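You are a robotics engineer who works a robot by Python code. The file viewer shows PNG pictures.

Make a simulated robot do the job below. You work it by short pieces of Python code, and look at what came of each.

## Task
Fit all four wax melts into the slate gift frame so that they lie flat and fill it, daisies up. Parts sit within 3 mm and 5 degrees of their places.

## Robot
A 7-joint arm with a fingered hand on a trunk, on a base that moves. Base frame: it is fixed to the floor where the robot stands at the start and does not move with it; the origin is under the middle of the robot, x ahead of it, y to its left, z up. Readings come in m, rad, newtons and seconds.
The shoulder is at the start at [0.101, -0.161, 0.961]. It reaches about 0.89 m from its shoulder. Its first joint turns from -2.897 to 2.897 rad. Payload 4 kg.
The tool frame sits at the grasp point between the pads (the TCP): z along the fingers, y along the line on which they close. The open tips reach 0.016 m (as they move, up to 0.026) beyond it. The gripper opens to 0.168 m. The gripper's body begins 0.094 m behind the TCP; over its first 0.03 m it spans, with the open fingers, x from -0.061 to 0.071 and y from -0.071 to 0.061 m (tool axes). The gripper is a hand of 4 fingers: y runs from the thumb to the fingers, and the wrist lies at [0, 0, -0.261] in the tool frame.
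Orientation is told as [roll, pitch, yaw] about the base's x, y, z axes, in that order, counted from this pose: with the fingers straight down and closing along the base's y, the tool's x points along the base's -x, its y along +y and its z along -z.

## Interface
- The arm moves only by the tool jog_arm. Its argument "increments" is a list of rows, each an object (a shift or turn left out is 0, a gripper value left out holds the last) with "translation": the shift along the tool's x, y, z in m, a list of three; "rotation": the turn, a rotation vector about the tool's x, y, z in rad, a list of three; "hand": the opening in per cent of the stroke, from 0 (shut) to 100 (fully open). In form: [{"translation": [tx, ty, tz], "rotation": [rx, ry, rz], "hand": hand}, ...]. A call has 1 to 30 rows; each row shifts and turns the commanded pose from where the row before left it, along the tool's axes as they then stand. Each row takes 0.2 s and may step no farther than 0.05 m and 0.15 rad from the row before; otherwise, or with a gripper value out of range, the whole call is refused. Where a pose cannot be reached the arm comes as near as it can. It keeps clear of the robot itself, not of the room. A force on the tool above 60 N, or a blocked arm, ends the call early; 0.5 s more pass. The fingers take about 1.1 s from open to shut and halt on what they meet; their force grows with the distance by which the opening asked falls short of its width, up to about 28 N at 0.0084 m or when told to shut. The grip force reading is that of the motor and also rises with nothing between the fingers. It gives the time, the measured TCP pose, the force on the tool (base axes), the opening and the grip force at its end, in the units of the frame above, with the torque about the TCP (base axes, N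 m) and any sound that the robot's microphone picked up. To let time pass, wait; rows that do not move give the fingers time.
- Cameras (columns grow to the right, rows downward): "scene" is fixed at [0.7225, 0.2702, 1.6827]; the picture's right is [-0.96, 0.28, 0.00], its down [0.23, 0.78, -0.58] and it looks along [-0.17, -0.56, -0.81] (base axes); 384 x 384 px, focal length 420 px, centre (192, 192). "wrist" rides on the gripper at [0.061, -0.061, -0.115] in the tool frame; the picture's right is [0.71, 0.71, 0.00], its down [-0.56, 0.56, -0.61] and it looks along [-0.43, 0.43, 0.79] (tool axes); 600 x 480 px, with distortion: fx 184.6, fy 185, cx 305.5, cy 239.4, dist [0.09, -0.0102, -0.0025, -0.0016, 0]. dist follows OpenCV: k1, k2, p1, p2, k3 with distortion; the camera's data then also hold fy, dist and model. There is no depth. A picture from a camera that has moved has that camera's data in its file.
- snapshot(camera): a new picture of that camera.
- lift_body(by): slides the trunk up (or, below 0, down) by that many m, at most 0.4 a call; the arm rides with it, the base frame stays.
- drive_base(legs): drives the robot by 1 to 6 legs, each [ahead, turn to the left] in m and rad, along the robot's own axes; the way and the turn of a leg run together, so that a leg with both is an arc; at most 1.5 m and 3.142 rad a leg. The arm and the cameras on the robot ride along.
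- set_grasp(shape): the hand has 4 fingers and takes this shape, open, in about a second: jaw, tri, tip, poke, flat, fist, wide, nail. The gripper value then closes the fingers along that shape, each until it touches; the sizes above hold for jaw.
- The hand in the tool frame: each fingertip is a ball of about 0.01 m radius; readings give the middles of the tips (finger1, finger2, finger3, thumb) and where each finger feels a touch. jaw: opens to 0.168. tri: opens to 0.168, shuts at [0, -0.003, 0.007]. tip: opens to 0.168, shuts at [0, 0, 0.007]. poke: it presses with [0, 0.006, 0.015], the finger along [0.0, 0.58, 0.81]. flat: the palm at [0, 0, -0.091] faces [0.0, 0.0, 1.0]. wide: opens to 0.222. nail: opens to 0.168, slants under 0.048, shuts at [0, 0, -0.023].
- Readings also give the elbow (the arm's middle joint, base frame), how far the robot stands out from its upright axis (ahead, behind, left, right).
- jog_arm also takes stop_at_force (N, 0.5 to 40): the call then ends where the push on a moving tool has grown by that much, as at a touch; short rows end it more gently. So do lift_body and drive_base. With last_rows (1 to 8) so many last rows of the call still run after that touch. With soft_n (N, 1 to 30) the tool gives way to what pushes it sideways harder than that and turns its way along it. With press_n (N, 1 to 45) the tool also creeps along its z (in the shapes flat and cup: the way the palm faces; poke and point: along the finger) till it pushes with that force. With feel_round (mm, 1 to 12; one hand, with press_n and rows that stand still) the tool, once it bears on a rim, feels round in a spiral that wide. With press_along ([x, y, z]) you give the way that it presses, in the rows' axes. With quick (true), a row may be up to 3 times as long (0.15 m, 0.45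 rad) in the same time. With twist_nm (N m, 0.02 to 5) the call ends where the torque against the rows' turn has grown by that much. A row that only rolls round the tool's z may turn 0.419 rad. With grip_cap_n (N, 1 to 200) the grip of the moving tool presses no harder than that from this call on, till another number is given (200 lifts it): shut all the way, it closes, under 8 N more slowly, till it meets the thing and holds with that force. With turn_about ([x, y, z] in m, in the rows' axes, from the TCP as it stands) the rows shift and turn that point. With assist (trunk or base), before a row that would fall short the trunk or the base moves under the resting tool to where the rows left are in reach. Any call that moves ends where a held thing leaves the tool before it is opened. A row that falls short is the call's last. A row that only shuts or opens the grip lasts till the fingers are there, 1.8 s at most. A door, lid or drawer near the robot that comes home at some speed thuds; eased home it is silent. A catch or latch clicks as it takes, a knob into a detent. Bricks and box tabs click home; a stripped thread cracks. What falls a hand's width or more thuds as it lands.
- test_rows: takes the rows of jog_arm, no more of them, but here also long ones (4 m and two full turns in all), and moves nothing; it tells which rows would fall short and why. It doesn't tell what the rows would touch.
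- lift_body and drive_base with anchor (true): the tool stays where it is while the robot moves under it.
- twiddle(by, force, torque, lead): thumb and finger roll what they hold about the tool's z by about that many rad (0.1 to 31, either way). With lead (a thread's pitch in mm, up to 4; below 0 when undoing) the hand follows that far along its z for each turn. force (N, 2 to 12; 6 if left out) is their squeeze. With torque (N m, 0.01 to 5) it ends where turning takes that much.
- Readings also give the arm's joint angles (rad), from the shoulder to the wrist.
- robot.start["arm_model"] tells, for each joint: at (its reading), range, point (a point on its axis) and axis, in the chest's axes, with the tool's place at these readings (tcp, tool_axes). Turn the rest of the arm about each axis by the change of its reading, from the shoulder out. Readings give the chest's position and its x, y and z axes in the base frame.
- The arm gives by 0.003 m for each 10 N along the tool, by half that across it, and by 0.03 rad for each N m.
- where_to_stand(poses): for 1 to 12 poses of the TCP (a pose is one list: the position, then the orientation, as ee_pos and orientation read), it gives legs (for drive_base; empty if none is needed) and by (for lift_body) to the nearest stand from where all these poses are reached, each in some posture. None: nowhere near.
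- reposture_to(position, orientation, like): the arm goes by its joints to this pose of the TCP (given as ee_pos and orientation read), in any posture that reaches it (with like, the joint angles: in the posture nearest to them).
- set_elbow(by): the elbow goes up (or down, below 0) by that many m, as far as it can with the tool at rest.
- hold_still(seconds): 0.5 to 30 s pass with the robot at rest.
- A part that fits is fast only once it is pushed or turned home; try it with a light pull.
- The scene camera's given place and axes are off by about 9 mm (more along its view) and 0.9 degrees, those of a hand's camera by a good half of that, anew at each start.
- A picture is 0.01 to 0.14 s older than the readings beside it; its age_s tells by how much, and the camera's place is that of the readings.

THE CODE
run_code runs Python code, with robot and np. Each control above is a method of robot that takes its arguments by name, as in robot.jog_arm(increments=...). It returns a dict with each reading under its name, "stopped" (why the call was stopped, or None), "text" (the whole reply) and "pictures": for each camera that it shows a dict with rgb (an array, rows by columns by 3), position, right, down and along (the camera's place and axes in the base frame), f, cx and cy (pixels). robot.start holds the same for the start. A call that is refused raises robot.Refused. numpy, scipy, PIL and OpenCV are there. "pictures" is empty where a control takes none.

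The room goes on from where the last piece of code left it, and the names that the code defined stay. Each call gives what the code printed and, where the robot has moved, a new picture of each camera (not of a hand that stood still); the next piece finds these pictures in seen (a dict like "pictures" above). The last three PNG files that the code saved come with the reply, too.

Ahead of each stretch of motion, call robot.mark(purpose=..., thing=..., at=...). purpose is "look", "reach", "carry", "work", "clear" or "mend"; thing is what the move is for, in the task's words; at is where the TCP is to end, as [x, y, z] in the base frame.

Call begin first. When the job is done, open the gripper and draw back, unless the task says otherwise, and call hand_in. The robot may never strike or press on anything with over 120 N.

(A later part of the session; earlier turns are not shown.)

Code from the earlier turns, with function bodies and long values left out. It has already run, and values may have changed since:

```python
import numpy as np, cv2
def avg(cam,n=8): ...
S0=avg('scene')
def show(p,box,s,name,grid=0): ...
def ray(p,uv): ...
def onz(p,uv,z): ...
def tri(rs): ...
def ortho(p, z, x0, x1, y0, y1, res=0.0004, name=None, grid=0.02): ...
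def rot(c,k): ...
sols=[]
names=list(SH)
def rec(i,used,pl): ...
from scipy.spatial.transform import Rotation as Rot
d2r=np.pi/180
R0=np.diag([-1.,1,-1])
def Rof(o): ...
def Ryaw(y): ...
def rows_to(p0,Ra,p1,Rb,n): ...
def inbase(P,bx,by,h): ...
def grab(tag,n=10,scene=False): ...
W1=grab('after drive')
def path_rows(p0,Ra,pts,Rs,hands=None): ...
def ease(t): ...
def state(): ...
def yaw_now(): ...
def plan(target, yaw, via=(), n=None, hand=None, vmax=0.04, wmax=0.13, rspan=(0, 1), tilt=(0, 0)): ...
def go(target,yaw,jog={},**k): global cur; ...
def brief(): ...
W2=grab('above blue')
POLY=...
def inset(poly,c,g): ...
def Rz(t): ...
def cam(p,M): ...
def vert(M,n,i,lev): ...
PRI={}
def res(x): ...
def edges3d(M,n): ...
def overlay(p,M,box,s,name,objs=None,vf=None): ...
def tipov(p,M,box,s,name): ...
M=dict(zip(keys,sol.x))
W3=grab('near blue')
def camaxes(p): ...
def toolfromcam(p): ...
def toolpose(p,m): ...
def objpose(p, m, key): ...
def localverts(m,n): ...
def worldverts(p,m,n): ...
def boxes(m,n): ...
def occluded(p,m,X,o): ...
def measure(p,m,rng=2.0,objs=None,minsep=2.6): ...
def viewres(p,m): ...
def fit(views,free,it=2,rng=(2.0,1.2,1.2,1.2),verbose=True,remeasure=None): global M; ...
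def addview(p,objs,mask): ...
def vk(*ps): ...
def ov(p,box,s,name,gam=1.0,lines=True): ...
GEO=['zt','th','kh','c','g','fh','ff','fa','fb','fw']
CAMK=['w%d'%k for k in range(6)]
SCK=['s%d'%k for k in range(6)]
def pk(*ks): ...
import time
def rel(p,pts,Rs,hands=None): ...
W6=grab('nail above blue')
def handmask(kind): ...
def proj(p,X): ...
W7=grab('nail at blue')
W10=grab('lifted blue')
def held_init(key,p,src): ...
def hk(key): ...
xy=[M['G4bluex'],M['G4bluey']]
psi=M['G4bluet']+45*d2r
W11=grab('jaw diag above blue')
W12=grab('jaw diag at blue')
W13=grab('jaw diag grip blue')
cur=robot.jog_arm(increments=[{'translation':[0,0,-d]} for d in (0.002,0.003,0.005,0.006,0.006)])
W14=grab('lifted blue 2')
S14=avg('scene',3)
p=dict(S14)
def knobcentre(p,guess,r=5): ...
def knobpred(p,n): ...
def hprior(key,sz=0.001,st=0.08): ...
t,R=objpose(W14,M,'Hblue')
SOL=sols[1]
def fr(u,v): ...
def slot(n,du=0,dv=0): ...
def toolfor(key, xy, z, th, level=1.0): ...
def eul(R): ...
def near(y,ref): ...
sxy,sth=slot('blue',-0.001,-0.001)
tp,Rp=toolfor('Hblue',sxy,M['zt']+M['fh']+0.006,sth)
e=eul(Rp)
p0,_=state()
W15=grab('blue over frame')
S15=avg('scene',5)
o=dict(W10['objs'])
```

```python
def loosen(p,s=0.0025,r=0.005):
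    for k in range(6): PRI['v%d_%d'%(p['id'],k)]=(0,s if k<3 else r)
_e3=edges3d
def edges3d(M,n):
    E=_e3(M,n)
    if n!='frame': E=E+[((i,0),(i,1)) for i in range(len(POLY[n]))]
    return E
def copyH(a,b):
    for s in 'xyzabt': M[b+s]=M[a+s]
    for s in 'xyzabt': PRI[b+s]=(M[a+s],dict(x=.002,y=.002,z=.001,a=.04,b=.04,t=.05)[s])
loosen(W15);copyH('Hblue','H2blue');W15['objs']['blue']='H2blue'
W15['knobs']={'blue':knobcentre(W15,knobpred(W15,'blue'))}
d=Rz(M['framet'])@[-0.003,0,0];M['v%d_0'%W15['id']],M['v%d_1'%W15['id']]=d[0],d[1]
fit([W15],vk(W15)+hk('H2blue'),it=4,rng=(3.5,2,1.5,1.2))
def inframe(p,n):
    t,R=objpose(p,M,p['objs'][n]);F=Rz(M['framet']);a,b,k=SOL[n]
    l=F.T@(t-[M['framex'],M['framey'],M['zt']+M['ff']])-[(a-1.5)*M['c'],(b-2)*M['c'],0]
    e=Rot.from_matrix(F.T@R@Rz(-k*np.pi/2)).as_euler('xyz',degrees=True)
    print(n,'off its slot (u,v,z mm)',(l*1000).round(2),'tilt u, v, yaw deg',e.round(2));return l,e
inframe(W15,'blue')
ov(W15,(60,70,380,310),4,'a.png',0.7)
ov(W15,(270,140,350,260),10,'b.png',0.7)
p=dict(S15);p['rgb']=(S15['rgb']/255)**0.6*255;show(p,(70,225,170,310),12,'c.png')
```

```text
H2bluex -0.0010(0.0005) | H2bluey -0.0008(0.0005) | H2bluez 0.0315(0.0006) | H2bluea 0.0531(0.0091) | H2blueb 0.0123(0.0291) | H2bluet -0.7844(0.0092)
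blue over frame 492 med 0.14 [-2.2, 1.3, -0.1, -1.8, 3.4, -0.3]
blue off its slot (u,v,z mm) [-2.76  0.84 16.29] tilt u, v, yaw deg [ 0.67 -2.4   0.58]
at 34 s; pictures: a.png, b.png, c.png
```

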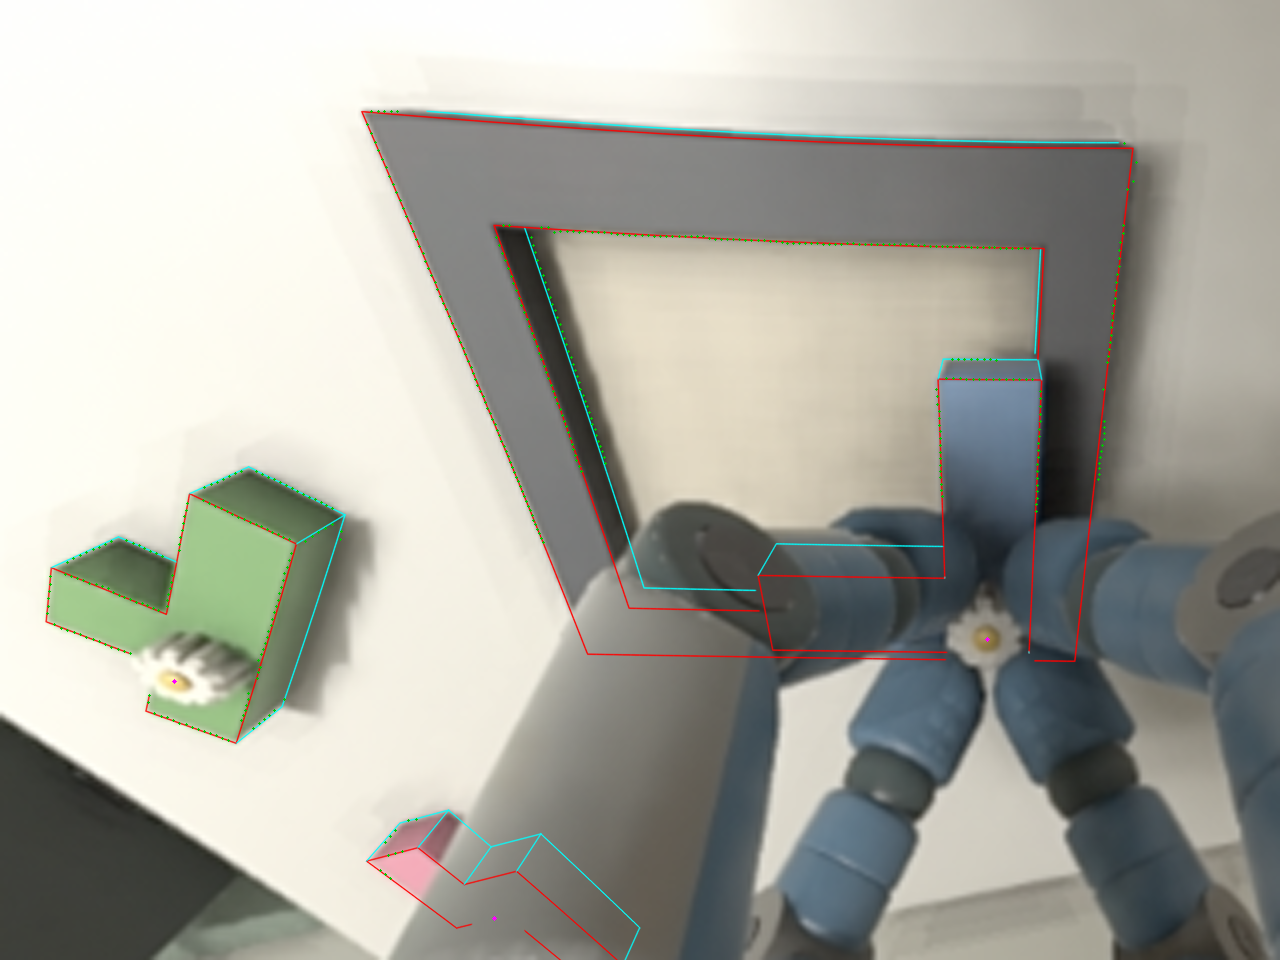

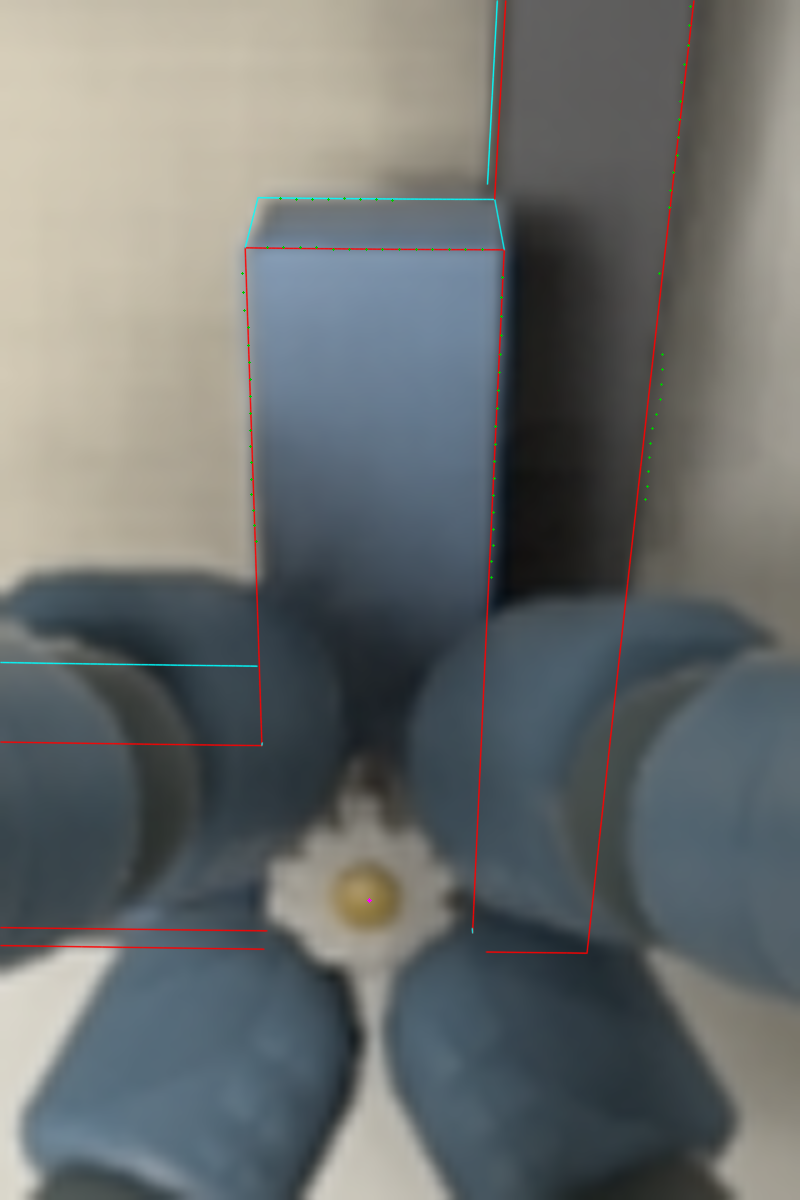

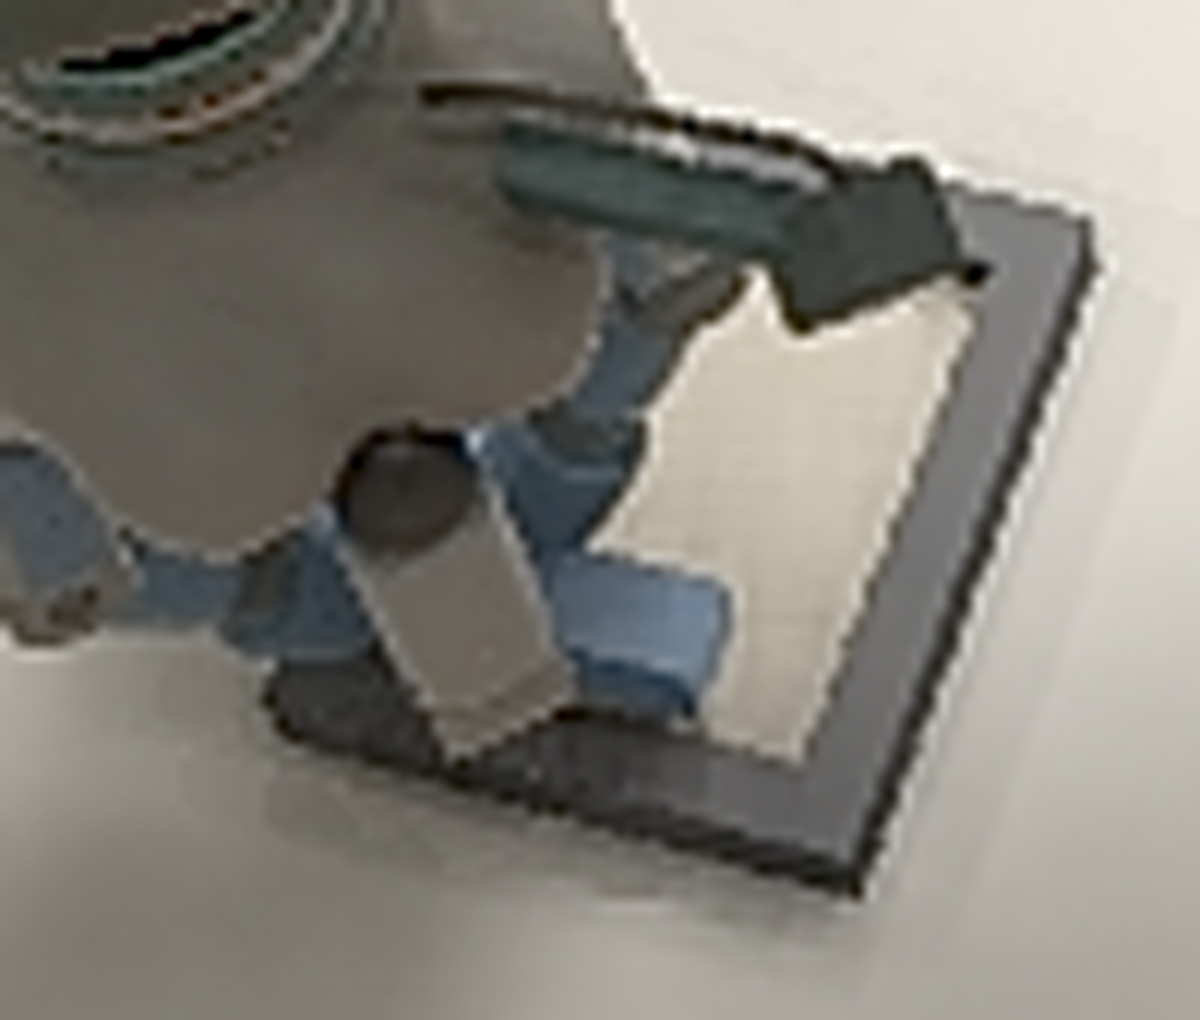

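```python
_vr=viewres
def viewres(p,m):
    r=[_vr(p,m)]
    if p.get('pts'):
        q=cam(p,m)
        for n,i,l,uv in p['pts']: r.append((proj(q,worldverts(p,m,n)[i,l])[0]-uv)/0.25)
    return np.concatenate(r)
g=dict(W15);g['rgb']=np.clip((W15['rgb']/255)**0.6*255*1.6-110,0,255);show(g,(285,150,330,205),20,'a.png',5)
print(proj(cam(W15,M),worldverts(W15,M,'blue')[1:3].reshape(-1,3)))
```

```text
[[318.97759383 159.44185532]
 [319.92834961 164.47997151]
 [295.30300942 159.26901582]
 [294.01920044 164.28338334]]
at 34 s; pictures: a.png
```

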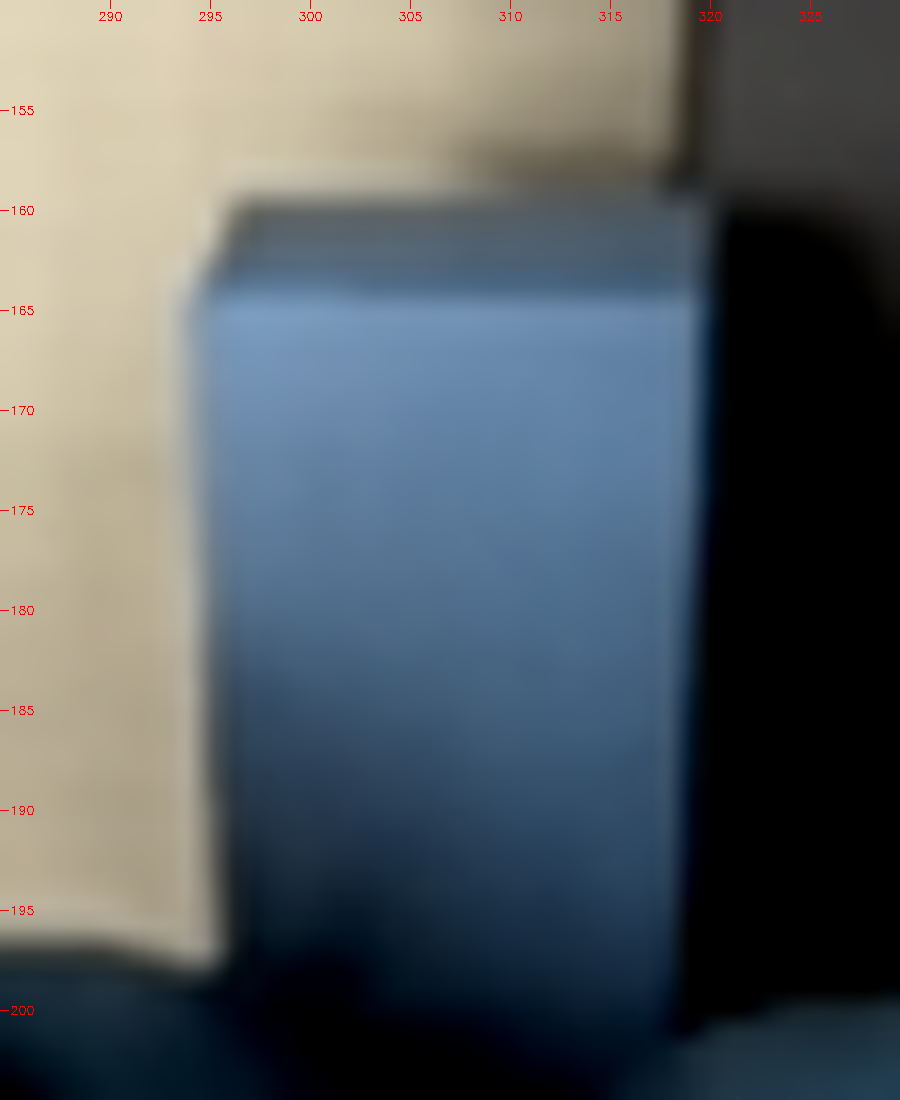

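```python
W15['pts']=[('blue',1,0,np.array([320.0,159.4])),('blue',2,0,np.array([295.8,159.4])),('blue',2,1,np.array([294.2,164.3])),('blue',1,1,np.array([320.0,164.5]))]
fit([W15],vk(W15)+hk('H2blue'),it=2,rng=(1.5,1.2));inframe(W15,'blue')
from scipy.spatial.transform import Slerp
def place_rows(p,n,way,level=1.0):
    # way: list of (du,dv,z over the floor,share of the turn done)
    t,R=toolpose(p,M);key=p['objs'][n];pts=[];Rs=[]
    for du,dv,z,f in way:
        sxy,sth=slot(n,du,dv);_,Rp=toolfor(key,sxy,0,sth,level)
        Rq=Slerp([0,1],Rot.from_matrix([R,Rp]))(f).as_matrix()
        pts.append(np.array([sxy[0],sxy[1],M['zt']+M['ff']+z])-Rq@np.array([M[key+s] for s in 'xyz']));Rs.append(Rq)
    return path_rows(t,R,pts,Rs)
rows=place_rows(W15,'blue',[(-.0025,-.0005,.0155,.35),(-.0022,-.0018,.0145,.75),(-.002,-.002,.012,1),(-.002,-.002,.008,1),(-.002,-.002,.004,1),(-.002,-.002,.003,1)])
cur=robot.jog_arm(increments=rows,stop_at_force=4);brief()
def heldview(tag,n,prev,newkey,mask='narrow',rng=(3,2,1.2),box=(150,80,380,270)):
    p=grab(tag);o=dict(prev['objs']);copyH(o[n],newkey);o[n]=newkey;addview(p,o,mask);loosen(p)
    for k in range(6): M['v%d_%d'%(p['id'],k)]=M['v%d_%d'%(prev['id'],k)]
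    p['knobs']={n:knobcentre(p,knobpred(p,n))}
    fit([p],vk(p)+hk(newkey),it=len(rng),rng=rng);inframe(p,n);ov(p,box,6,'a.png',0.7);return p
W16=heldview('blue in frame','blue',W15,'H3blue')
```

```text
H2bluex -0.0007(0.0003) | H2bluey -0.0005(0.0003) | H2bluez 0.0316(0.0006) | H2bluea 0.0531(0.0071) | H2blueb 0.0324(0.0135) | H2bluet -0.7810(0.0060)
blue over frame 500 med 0.14 [-2.2, 1.3, -0.0, -1.8, 3.4, -0.3]
blue off its slot (u,v,z mm) [-2.73  1.25 16.19] tilt u, v, yaw deg [ 1.83 -2.4   0.71]
{'stopped': None, 'time': 35.4, 'ee_pos': [0.7965, -0.128, 0.9216], 'orientation': [-0.065, 0.017, -1.364], 'wrist_force': [0.2, 0.0, -0.4], 'wrist_torque': [-0.03, 0.04, -0.02], 'finger_gap': 0.0109, 'finger_force': 5.2, 'fingertips': [[0.0155, 0.0005, 0.0079], [0.0005, 0.0134, 0.0061], [-0.016, -0.0003, 0.0066], [0.0001, -0.0192, 0.0095]], 'joint angles': [0.384, -0.628, 0.525, 1.407, -0.014, 1.276, -0.19]}
['touch: [[0.0151, -0.0047, 0.0164], [0.0007, 0.0076, 0.0086], [-0.0141, -0.0049, 0.0167], [0.0, -0.0193, 0.019]]', "joints allow a turn about the tool's z of: [3.316, -4.014]"]
H3bluex -0.0008(0.0005) | H3bluey -0.0005(0.0005) | H3bluez 0.0314(0.0006) | H3bluea 0.0554(0.0079) | H3blueb 0.0292(0.0279) | H3bluet -0.7796(0.0088)
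blue in frame 516 med 0.13 [-2.6, 1.9, -1.0, -3.2, 2.2, 0.7]
blue off its slot (u,v,z mm) [-2.65 -2.36  2.4 ] tilt u, v, yaw deg [-0.32  0.06  0.26]
at 35 s; pictures: scene, wrist, a.png
```

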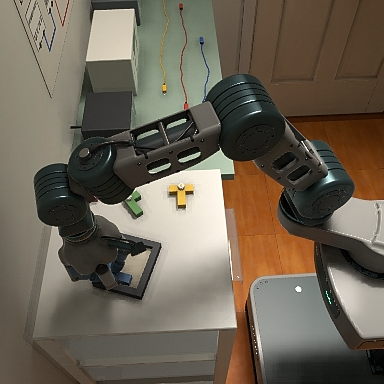

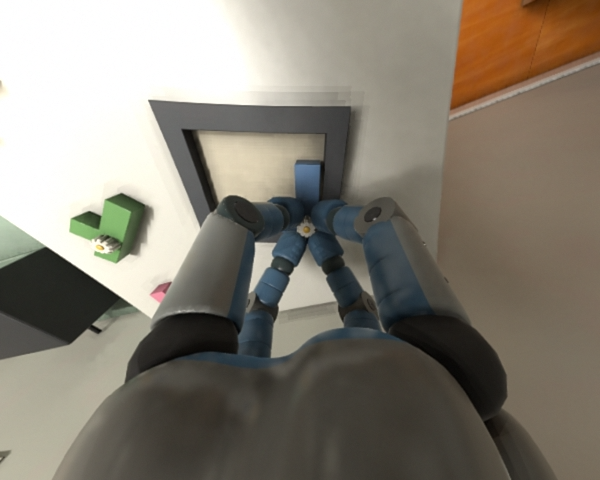

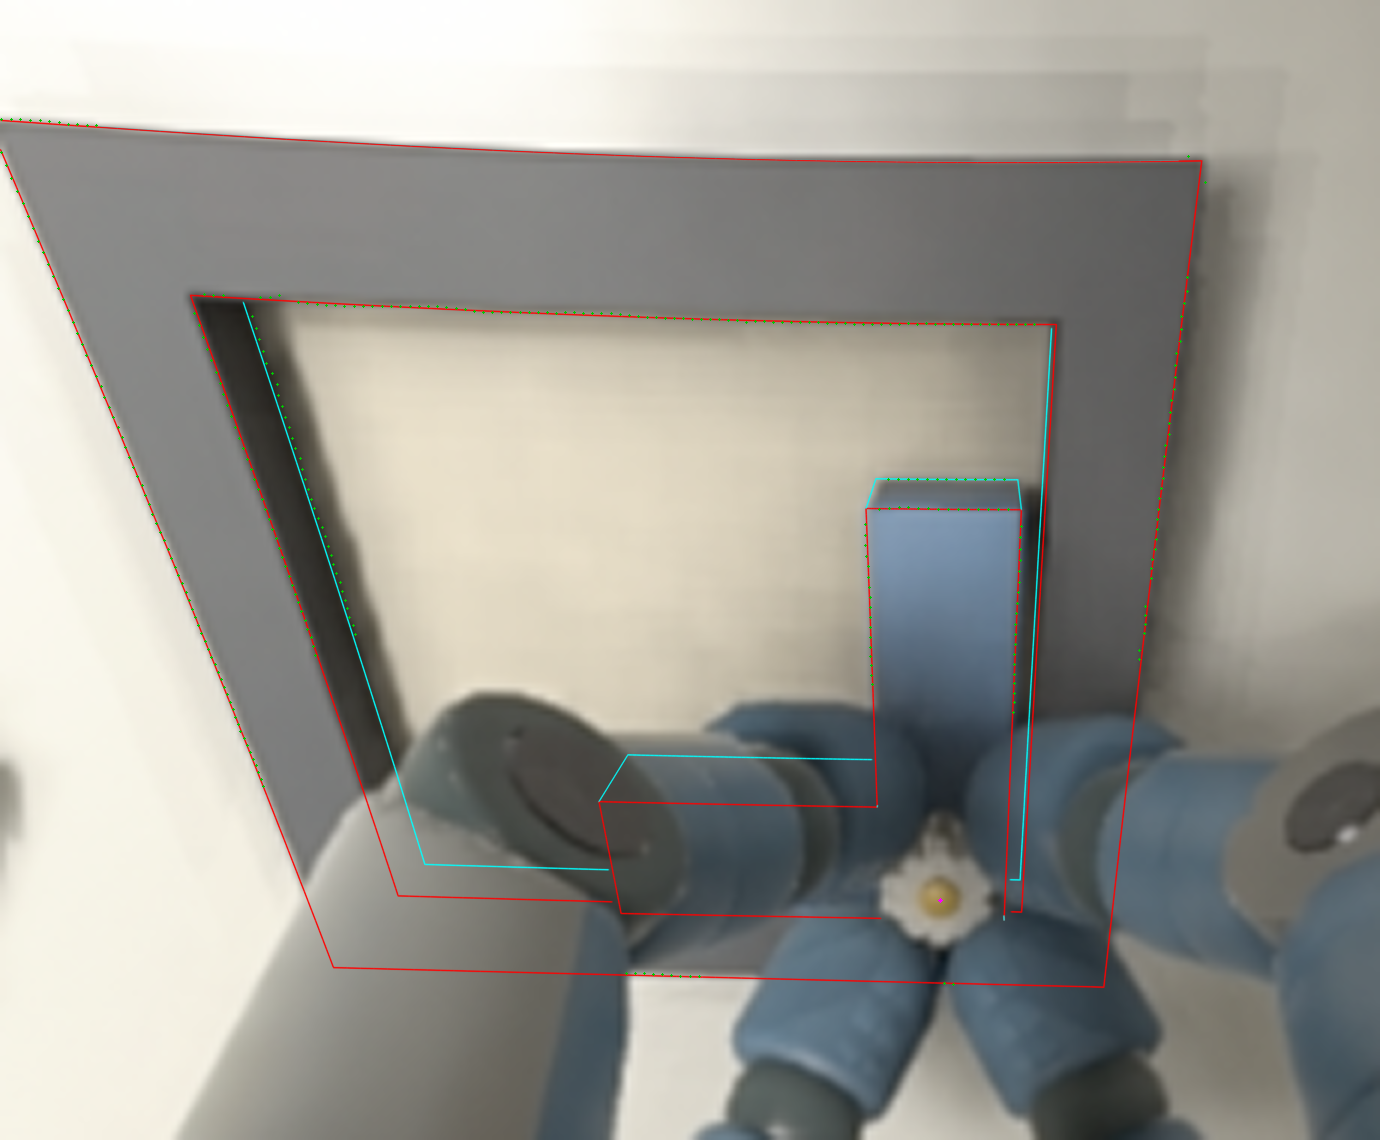

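```python
rows=place_rows(W16,'blue',[(-.001,-.001,.002,.5),(.0003,.0003,.0013,1),(.0009,.0009,.0005,1),(.0009,.0009,-.0007,1)])
cur=robot.jog_arm(increments=rows);brief()
W17=heldview('blue set','blue',W16,'H4blue')
```

```text
{'stopped': None, 'time': 36.5, 'ee_pos': [0.8006, -0.1289, 0.921], 'orientation': [-0.063, 0.025, -1.372], 'wrist_force': [-1.6, -2.2, 1.2], 'wrist_torque': [-0.04, 0.09, 0.08], 'finger_gap': 0.0115, 'finger_force': 4.7, 'fingertips': [[0.0163, -0.0004, 0.0067], [0.0005, 0.0134, 0.0061], [-0.016, -0.0003, 0.0066], [0.0, -0.019, 0.0084]], 'joint angles': [0.375, -0.613, 0.538, 1.391, -0.037, 1.278, -0.169]}
['touch: [[0.0142, -0.0036, 0.0157], [0.0009, 0.0071, 0.009], [-0.0148, -0.0057, 0.0161], [0.0011, -0.0187, 0.0189]]', "joints allow a turn about the tool's z of: [3.316, -4.014]"]
H4bluex -0.0008(0.0005) | H4bluey -0.0005(0.0005) | H4bluez 0.0317(0.0006) | H4bluea 0.0514(0.0080) | H4blueb 0.0283(0.0311) | H4bluet -0.7741(0.0105)
blue set 660 med 0.15 [-1.1, 1.5, -1.3, -6.3, 1.4, 0.4]
blue off its slot (u,v,z mm) [ 0.29 -0.12 -0.49] tilt u, v, yaw deg [-0.19  0.34  0.11]
at 37 s; pictures: scene, wrist, a.png
```

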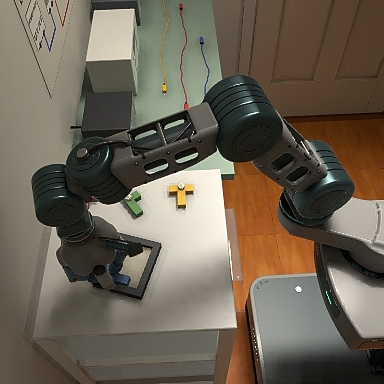

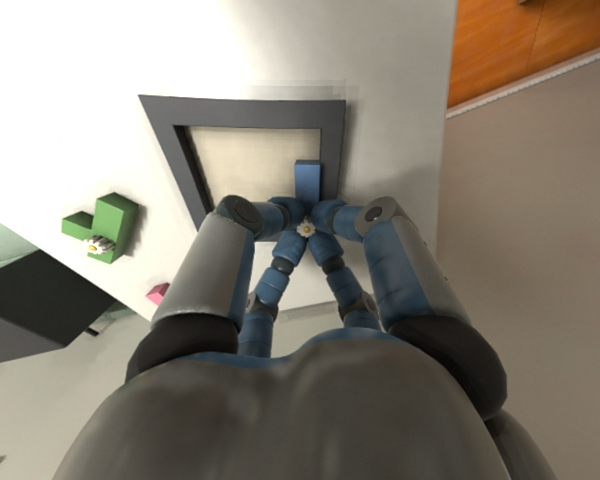

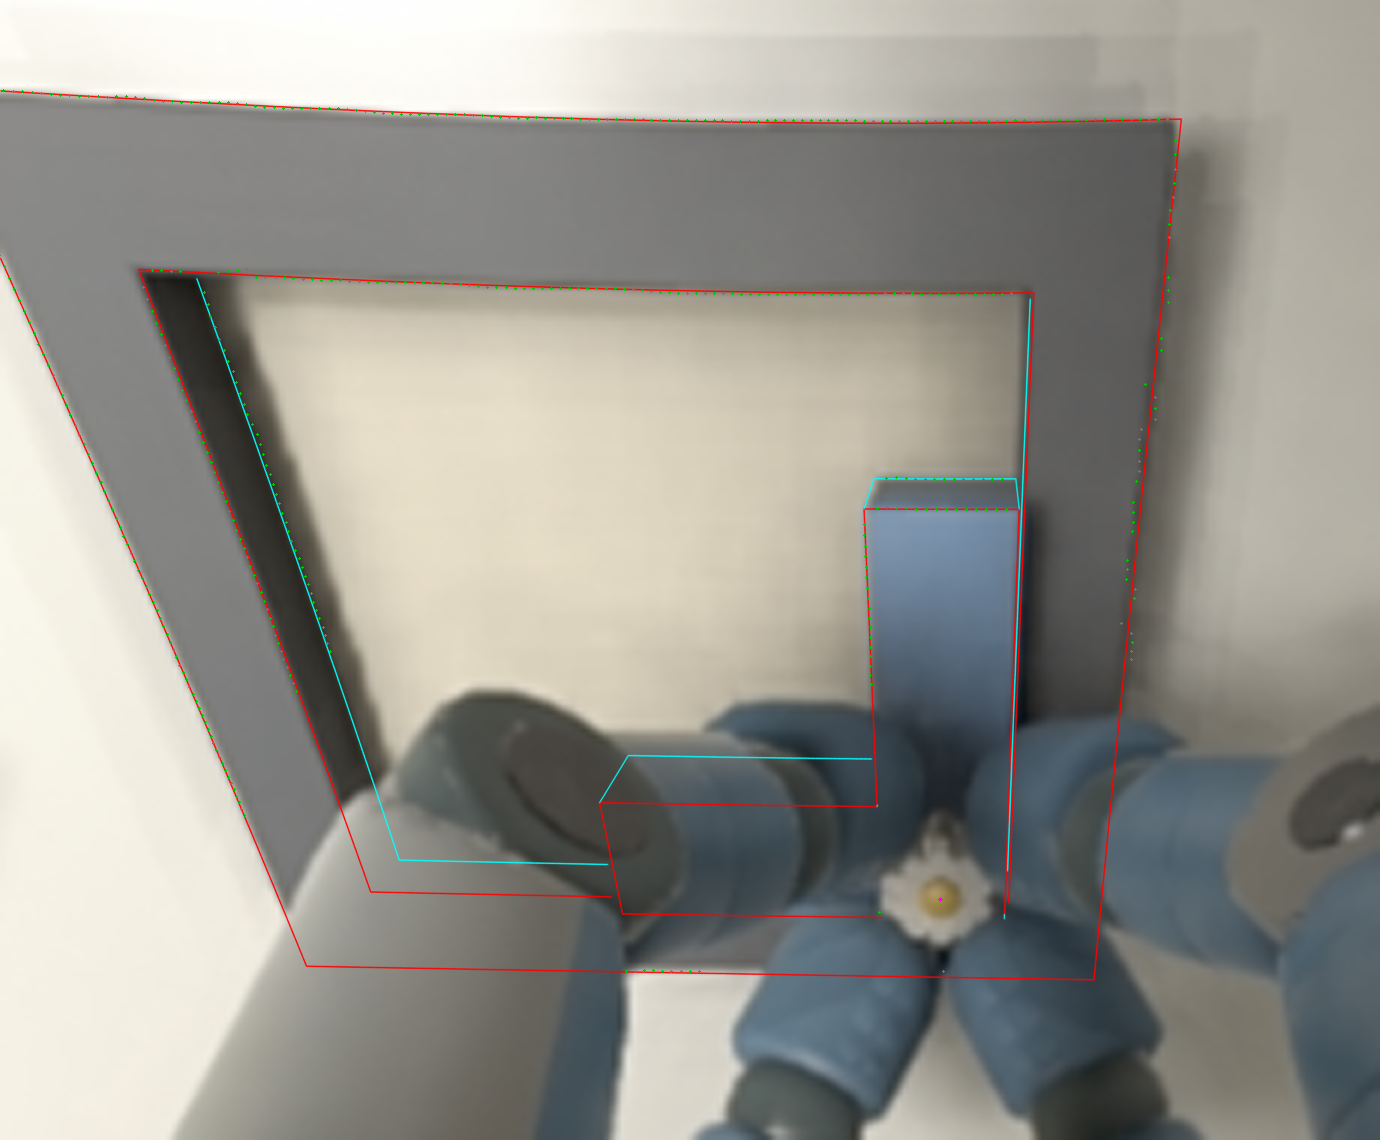

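```python
for p in (W6,W7,W10,W11,W12,W14): loosen(p,0.001,0.003)
PRI['ff']=(0.007,0.0003)
for k in ('H2blue','H3blue','H4blue'): PRI[k+'z']=(0.0316,0.0005)
Vs=[W1,W2,W3,W6,W7,W11,W15,W16,W17,S0]
t0=time.time()
fit(Vs,GEO+CAMK+SCK+pk(*names,'frame','Gblue','G4blue')+vk(*Vs[:-1])+hk('H2blue')+hk('H3blue')+hk('H4blue'),it=2,rng=(1.5,1.2));print(time.time()-t0)
for k in GEO: print(k,round(M[k]*1000,2),end='; ')
print()
for p in (W15,W16,W17): inframe(p,'blue')
def edgeres(p):
    q=cam(p,M)
    for n,E in p['meas'].items():
        V=worldverts(p,M,n);I=E[:,:4].astype(int);A=V[I[:,0],I[:,1]];B=V[I[:,2],I[:,3]]
        r=((E[:,5:7]-proj(q,A+E[:,4:5]*(B-A)))*E[:,7:9]).sum(1)
        print(n,[(''.join(map(str,e)),int((I==e).all(1).sum()),round(float(np.median(r[(I==e).all(1)])),2)) for e in np.unique(I,axis=0)])
for p in (W6,W16,W17): print(p['tag']);edgeres(p)
ov(W17,(270,85,370,250),8,'a.png',0.7)
```

```text
zt 0.8799(0.0004) | th 0.0153(0.0001) | kh 0.0093(0.0002) | c 0.0189(0.0001) | g 0.0005(0.0000) | fh 0.0172(0.0001) | ff 0.0074(0.0001) | fa 0.0382(0.0001) | fb 0.0477(0.0001) | fw 0.0138(0.0000) | w0 -0.0024(0.0004) | w1 0.0002(0.0005) | w2 -0.0008(0.0007) | w3 0.0019(0.0010) | w4 -0.0022(0.0017) | w5 -0.0033(0.0024) | s0 -0.0027(0.0033) | s1 0.0033(0.0032) | s2 0.0065(0.0028) | s3 0.0022(0.0034) | s4 -0.0095(0.0036) | s5 0.0161(0.0026) | bluex 0.5741(0.0005) | bluey -0.1591(0.0005) | bluet 0.0566(0.0041) | yellowx 0.5950(0.0005) | yellowy -0.2944(0.0006) | yellowt -0.2494(0.0029) | greenx 0.7182(0.0007) | greeny -0.3009(0.0008) | greent 0.3459(0.0029) | pinkx 0.8157(0.0009) | pinky -0.3223(0.0010) | pinkt -0.2409(0.0046) | framex 0.7527(0.0007) | framey -0.1441(0.0008) | framet -0.5772(0.0028) | Gbluex 0.5751(0.0005) | Gbluey -0.1591(0.0005) | Gbluet 0.0451(0.0035) |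 G4bluex 0.5739(0.0006) | G4bluey -0.1586(0.0005) | G4bluet 0.1587(0.0081) | H2bluex -0.0007(0.0005) | H2bluey -0.0012(0.0005) | H2bluez 0.0315(0.0004) | H2bluea 0.0534(0.0071) | H2blueb 0.0300(0.0132) | H2bluet -0.7832(0.0066) | H3bluex -0.0007(0.0007) | H3bluey -0.0012(0.0007) | H3bluez 0.0315(0.0004) | H3bluea 0.0548(0.0078) | H3blueb 0.0310(0.0285) | H3bluet -0.7810(0.0095) | H4bluex -0.0007(0.0007) | H4bluey -0.0012(0.0007) | H4bluez 0.0316(0.0004) | H4bluea 0.0523(0.0080) | H4blueb 0.0303(0.0312) | H4bluet -0.7747(0.0109)
after drive 241 med 0.1 [0.2, 0.2, 0.3, 0.8, -1.2, 0.3]
above blue 541 med 0.1 [-0.2, -0.0, 0.3, -0.4, 0.7, 0.9]
near blue 762 med 0.12 [0.2, -0.1, -0.1, -0.3, -0.6, 0.1]
nail above blue 858 med 0.11 [-0.2, -0.3, 0.2, -0.2, -0.3, -0.6]
nail at blue 866 med 0.1 [-0.2, -0.2, -0.3, 0.5, 1.9, -1.1]
jaw diag above blue 984 med 0.06 [0.1, 0.0, -0.1, -1.9, 1.3, -1.3]
blue over frame 499 med 0.13 [-0.7, 0.5, -0.0, -0.3, 3.6, -0.6]
blue in frame 517 med 0.13 [-1.1, 1.1, -1.1, -1.8, 3.2, 0.2]
blue set 653 med 0.14 [0.3, 0.7, -1.5, -5.4, 2.0, 0.4]
scene0 320 med 0.1 [0, 0, 0, 0, 0, 0]
77.81489324569702
zt 879.88; th 15.3; kh 9.35; c 18.94; g 0.53; fh 17.21; ff 7.42; fa 38.19; fb 47.68; fw 13.8; 
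blue off its slot (u,v,z mm) [-2.81  1.3  16.73] tilt u, v, yaw deg [ 1.75 -2.36  0.64]
blue off its slot (u,v,z mm) [-2.7  -2.24  2.63] tilt u, v, yaw deg [-0.18  0.18  0.22]
blue off its slot (u,v,z mm) [ 0.23 -0.04 -0.2 ] tilt u, v, yaw deg [-0.05  0.34  0.15]
nail above blue
blue [('0111', 37, 0.04), ('1020', 10, 0.03), ('1121', 11, 0.09), ('2131', 23, -0.03), ('3040', 20, -0.18), ('3141', 22, 0.15), ('4041', 1, -0.1), ('4151', 4, 0.55), ('5101', 7, 0.27)]
yellow [('3141', 46, -0.06), ('4151', 16, 0.03), ('6070', 10, 0.07), ('7071', 3, -0.21)]
green [('1121', 38, 0.29), ('2021', 10, -0.24), ('2030', 13, 0.52), ('2131', 13, -0.22), ('3031', 8, 0.15), ('3040', 26, -0.04), ('3141', 23, 0.29)]
frame [('0010', 70, -0.04), ('0111', 78, 0.05), ('1121', 83, 0.01), ('2131', 52, -0.07), ('4151', 50, 0.1), ('5060', 50, -0.25), ('5161', 57, 0.3), ('6070', 34, 0.09), ('6171', 41, -0.02)]
blue in frame
blue [('0111', 18, 0.14), ('1020', 13, -0.04), ('1121', 14, -0.01), ('2131', 17, 0.12), ('5101', 1, -0.85)]
green [('0111', 13, -0.0), ('1011', 6, 0.08), ('1020', 4, 0.69), ('1121', 29, -0.21), ('2021', 4, -0.55), ('2030', 14, -0.02), ('2131', 16, 0.12), ('3031', 8, -0.37), ('3141', 14, 0.0), ('4050', 6, -0.08), ('4151', 15, 0.09), ('5051', 9, -0.42), ('5161', 6, -0.07), ('6171', 12, 0.06), ('7101', 1, -0.04)]
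pink [('0001', 4, -0.45), ('0111', 2, -0.18), ('7000', 1, -0.1), ('7101', 2, 0.07)]
frame [('0111', 70, -0.0), ('1121', 12, -0.02), ('2131', 35, -0.06), ('3101', 12, 0.39), ('4050', 33, -0.53), ('4151', 35, 0.22), ('6171', 1, 0.18), ('7141', 88, -0.06)]
blue set
blue [('1020', 13, -0.03), ('1121', 14, -0.0), ('2131', 17, 0.04), ('5101', 1, -0.77)]
green [('0111', 13, -0.01), ('1011', 7, 0.37), ('1020', 8, 0.12), ('1121', 29, -0.41), ('2021', 4, -0.4), ('2030', 14, 0.02), ('2131', 16, 0.18), ('3031', 8, -0.32), ('3141', 14, 0.05), ('4050', 5, -0.08), ('4151', 16, 0.05), ('5051', 10, -0.31), ('5161', 6, -0.03), ('6171', 12, 0.08), ('7101', 1, -0.11)]
pink [('0001', 4, -0.16), ('0111', 4, -0.09), ('7000', 2, -0.0), ('7101', 4, 0.29)]
frame [('0111', 78, -0.05), ('1121', 10, -0.27), ('2131', 31, -0.12), ('3101', 137, 0.07), ('4050', 38, -0.27), ('4151', 43, 0.3), ('7141', 92, -0.16)]
at 37 s; pictures: a.png
```

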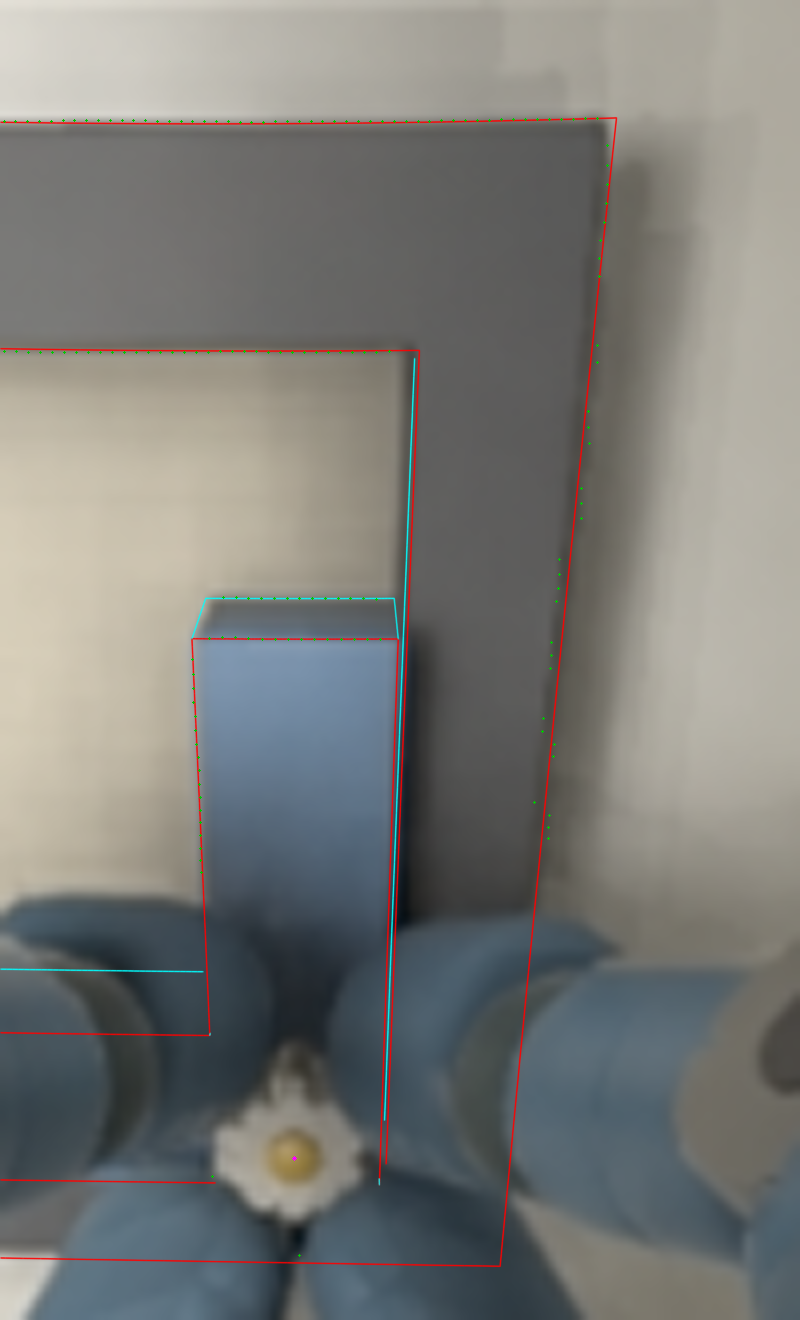

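```python
t,R=objpose(W17,M,'H4blue');M['Pbluex'],M['Pbluey'],M['Pbluet']=float(t[0]),float(t[1]),float(np.arctan2(R[1,0],R[0,0]))
tt,Rt=toolpose(W17,M)
robot.mark(purpose='clear',thing='blue wax melt',at=[tt[0],tt[1],tt[2]+0.02])
d=Rt.T@Rz(M['framet'])@[0.0005,-0.0002,0]
up=Rt.T@[0,0,1]
cur=robot.jog_arm(increments=[{'translation':[float(v) for v in d]},{'hand':13}]+[{'translation':[float(v) for v in up*s]} for s in (0.004,0.008,0.010)]);brief()
W18=grab('blue released')
o=dict(W17['objs']);o['blue']='Pblue';addview(W18,o,'narrow');loosen(W18)
for k in range(6): M['v%d_%d'%(W18['id'],k)]=M['v%d_%d'%(W17['id'],k)]
W18['knobs']={'blue':knobcentre(W18,knobpred(W18,'blue'))}
fit([W18],vk(W18)+pk('Pblue'),it=3,rng=(3,2,1.2));inframe(W18,'blue');ov(W18,(150,80,380,270),6,'a.png',0.7)
show(W18,(400,0,600,160),5,'b.png',10)
```

```text
{'stopped': None, 'time': 38.3, 'ee_pos': [0.8023, -0.1278, 0.941], 'orientation': [-0.058, 0.023, -1.372], 'wrist_force': [0.1, -0.2, -0.3], 'wrist_torque': [0.01, 0.01, 0.0], 'finger_gap': 0.0229, 'finger_force': 0.0, 'fingertips': [[0.0202, 0.0, 0.0056], [0.0001, 0.02, 0.0077], [-0.0201, -0.0001, 0.0062], [-0.0002, -0.0206, 0.0064]], 'joint angles': [0.361, -0.592, 0.515, 1.351, -0.052, 1.337, -0.161]}
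["joints allow a turn about the tool's z of: [3.491, -4.014]"]
Pbluex 0.7985(0.0001) | Pbluey -0.1273(0.0002) | Pbluet -2.1392(0.0074)
blue released 618 med 0.14 [-0.2, 1.3, -0.8, -0.4, 4.4, -0.4]
blue off its slot (u,v,z mm) [0.82 1.15 0.  ] tilt u, v, yaw deg [0.   0.   0.51]
at 38 s; pictures: scene, wrist, a.png, b.png
```

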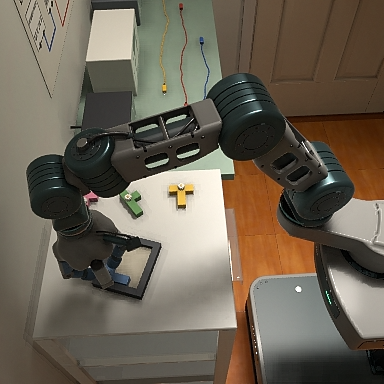

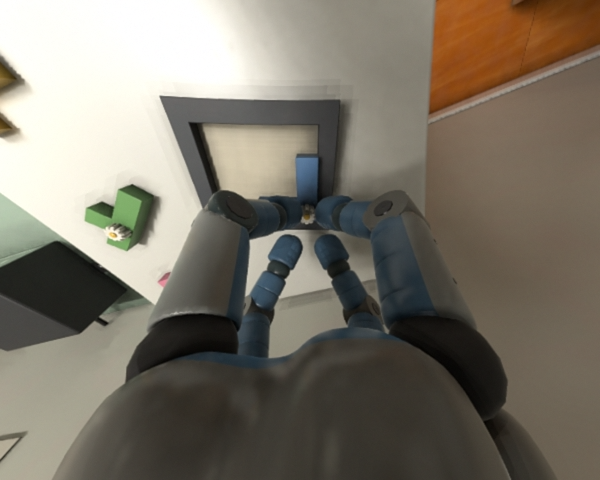

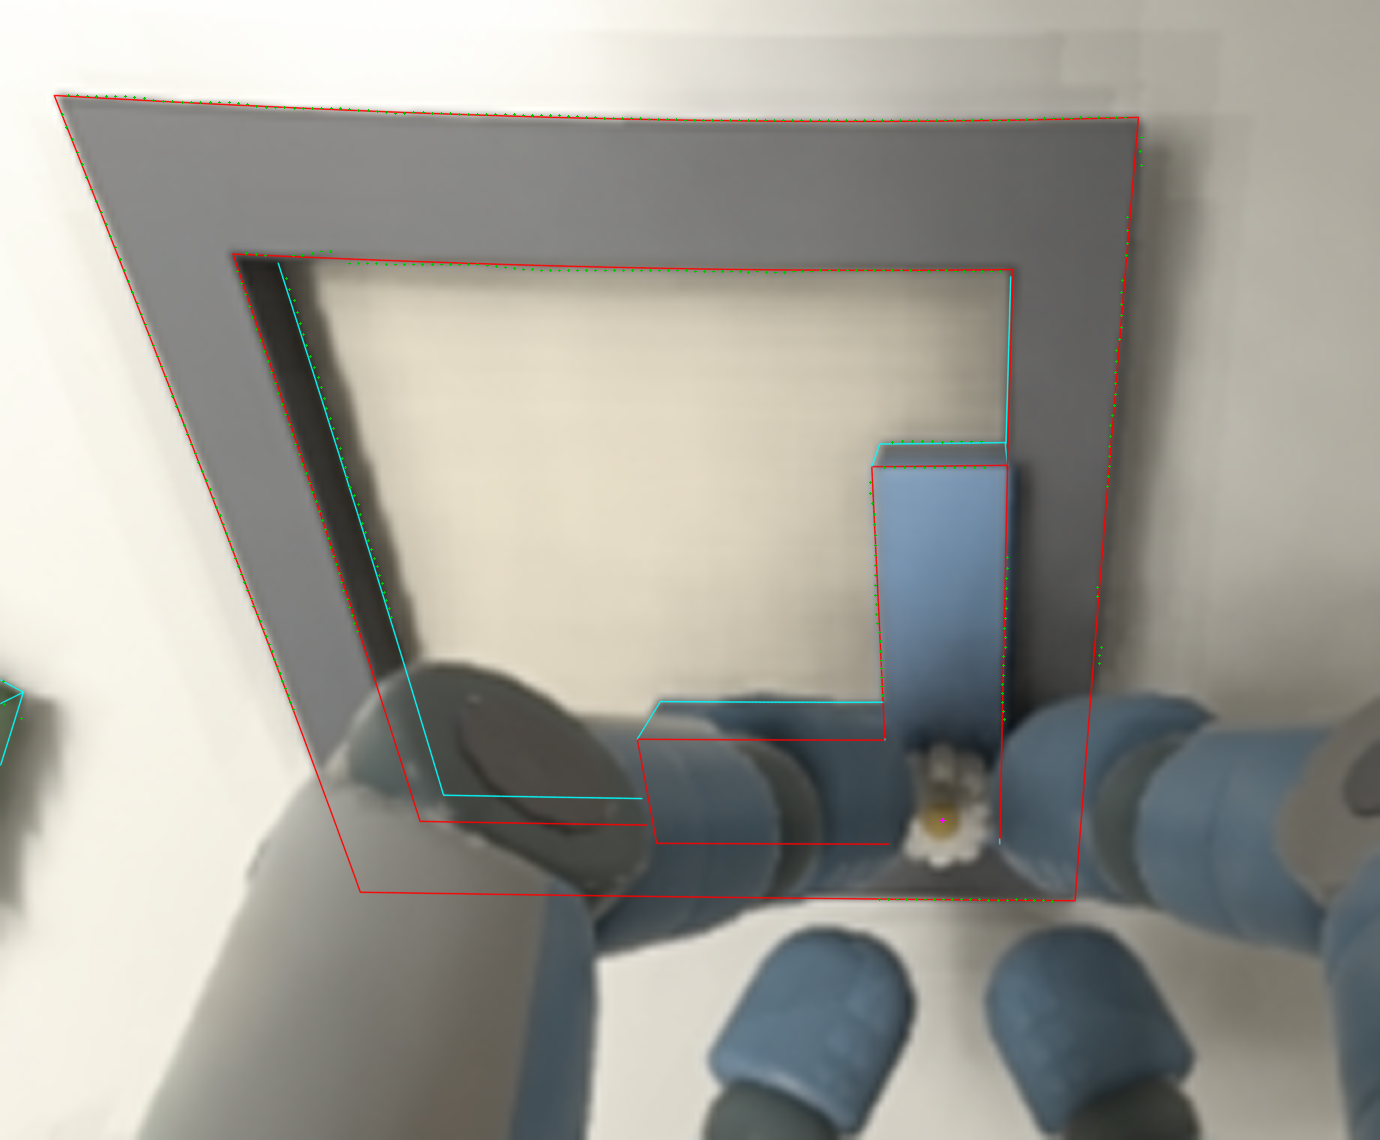

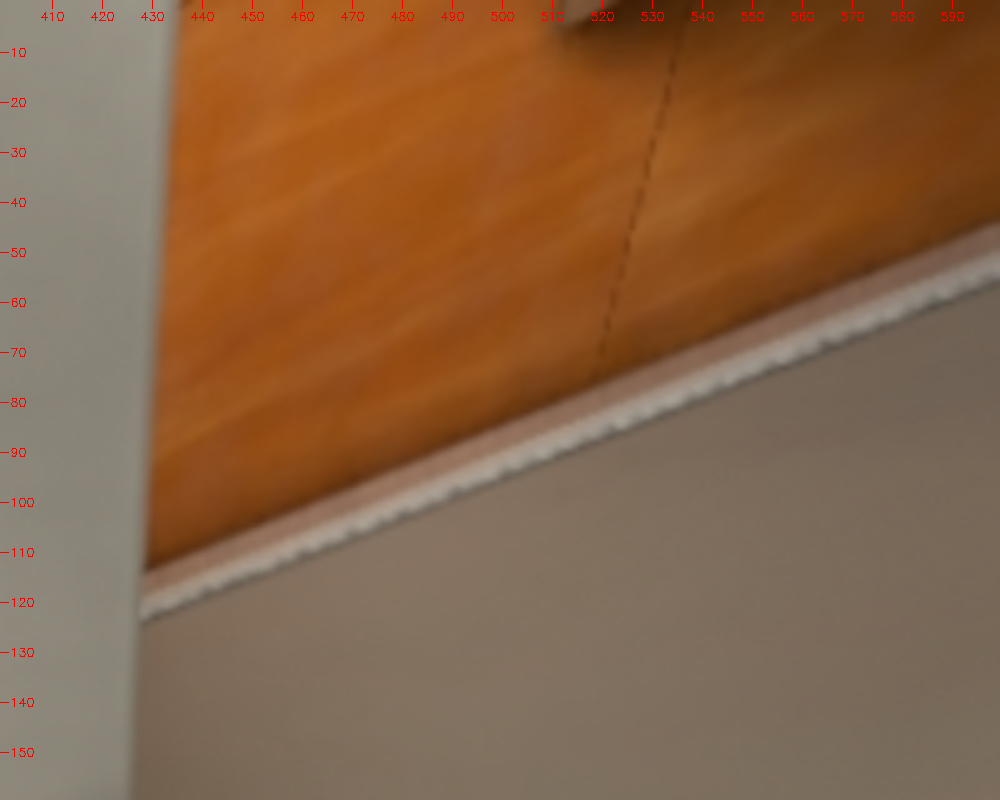

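```python
q=cam(W18,M);nrm=np.array([np.cos(-0.241),np.sin(-0.241),0])
for uv in [(429,114),(520,75.5),(598,44.5)]: X=onz(q,uv,0);print('skirting foot',X.round(3),(X@nrm).round(3))
for uv in [(428,124.3),(598,56)]:
    for h in (0.07,0.1): X=onz(q,uv,h);print('skirting top at wall',h,(X@nrm).round(3))
qs=cam(S0,M)
print('cabinet back',[(onz(qs,uv,M['zt'])@nrm).round(3) for uv in [(33,337),(60.5,176)]])
xy=[M['greenx'],M['greeny']];psi=M['greent']-135*d2r
robot.mark(purpose='reach',thing='green wax melt',at=xy+[0.910])
p0,_=state()
go(xy+[0.926],psi,via=[[p0[0]-0.01,p0[1]-0.02,0.965],[xy[0],xy[1],0.97]],hand=12.5);
W19=grab('above green');o=dict(W18['objs']);addview(W19,o,'narrow');loosen(W19)
W19['knobs']={'green':knobcentre(W19,knobpred(W19,'green'))}
fit([W19],vk(W19),it=4,rng=(4,2.5,1.5,1.2));print(toolpose(W19,M)[0],xy,eul(toolpose(W19,M)[1]),psi)
ov(W19,(0,0,600,330),2,'a.png',0.7);ov(W19,(240,120,380,280),7,'b.png',0.7)
```

```text
skirting foot [1.055 0.336 0.   ] 0.945
skirting foot [1.129 0.638 0.   ] 0.945
skirting foot [1.187 0.848 0.   ] 0.95
skirting top at wall 0.07 0.967
skirting top at wall 0.1 0.96
skirting top at wall 0.07 0.97
skirting top at wall 0.1 0.963
cabinet back [np.float64(0.939), np.float64(0.937)]
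{'stopped': None, 'time': 40.6, 'ee_pos': [0.7171, -0.3026, 0.9275], 'orientation': [0.0, 0.004, -2.008], 'wrist_force': [-0.1, 1.2, 0.3], 'wrist_torque': [0.02, -0.03, 0.01], 'finger_gap': 0.0212, 'finger_force': 0.0, 'fingertips': [[0.0199, 0.0009, 0.006], [0.0006, 0.0204, 0.0074], [-0.0202, -0.0002, 0.0076], [0.0001, -0.0197, 0.0071]], 'joint angles': [0.646, -0.534, 0.361, 1.639, -0.007, 1.141, 0.091]}
["joints allow a turn about the tool's z of: [3.142, -3.142]"]

above green 1028 med 0.14 [-0.2, 1.4, 0.7, -4.0, 2.6, 1.1]
[ 0.71889895 -0.30082967  0.92583273] [0.7182104826858383, -0.30093942029438536] [ 3.43133183e-04  1.80544506e-04 -2.00860639e+00] -2.010314624880733
at 41 s; pictures: scene, wrist, a.png, b.png
```

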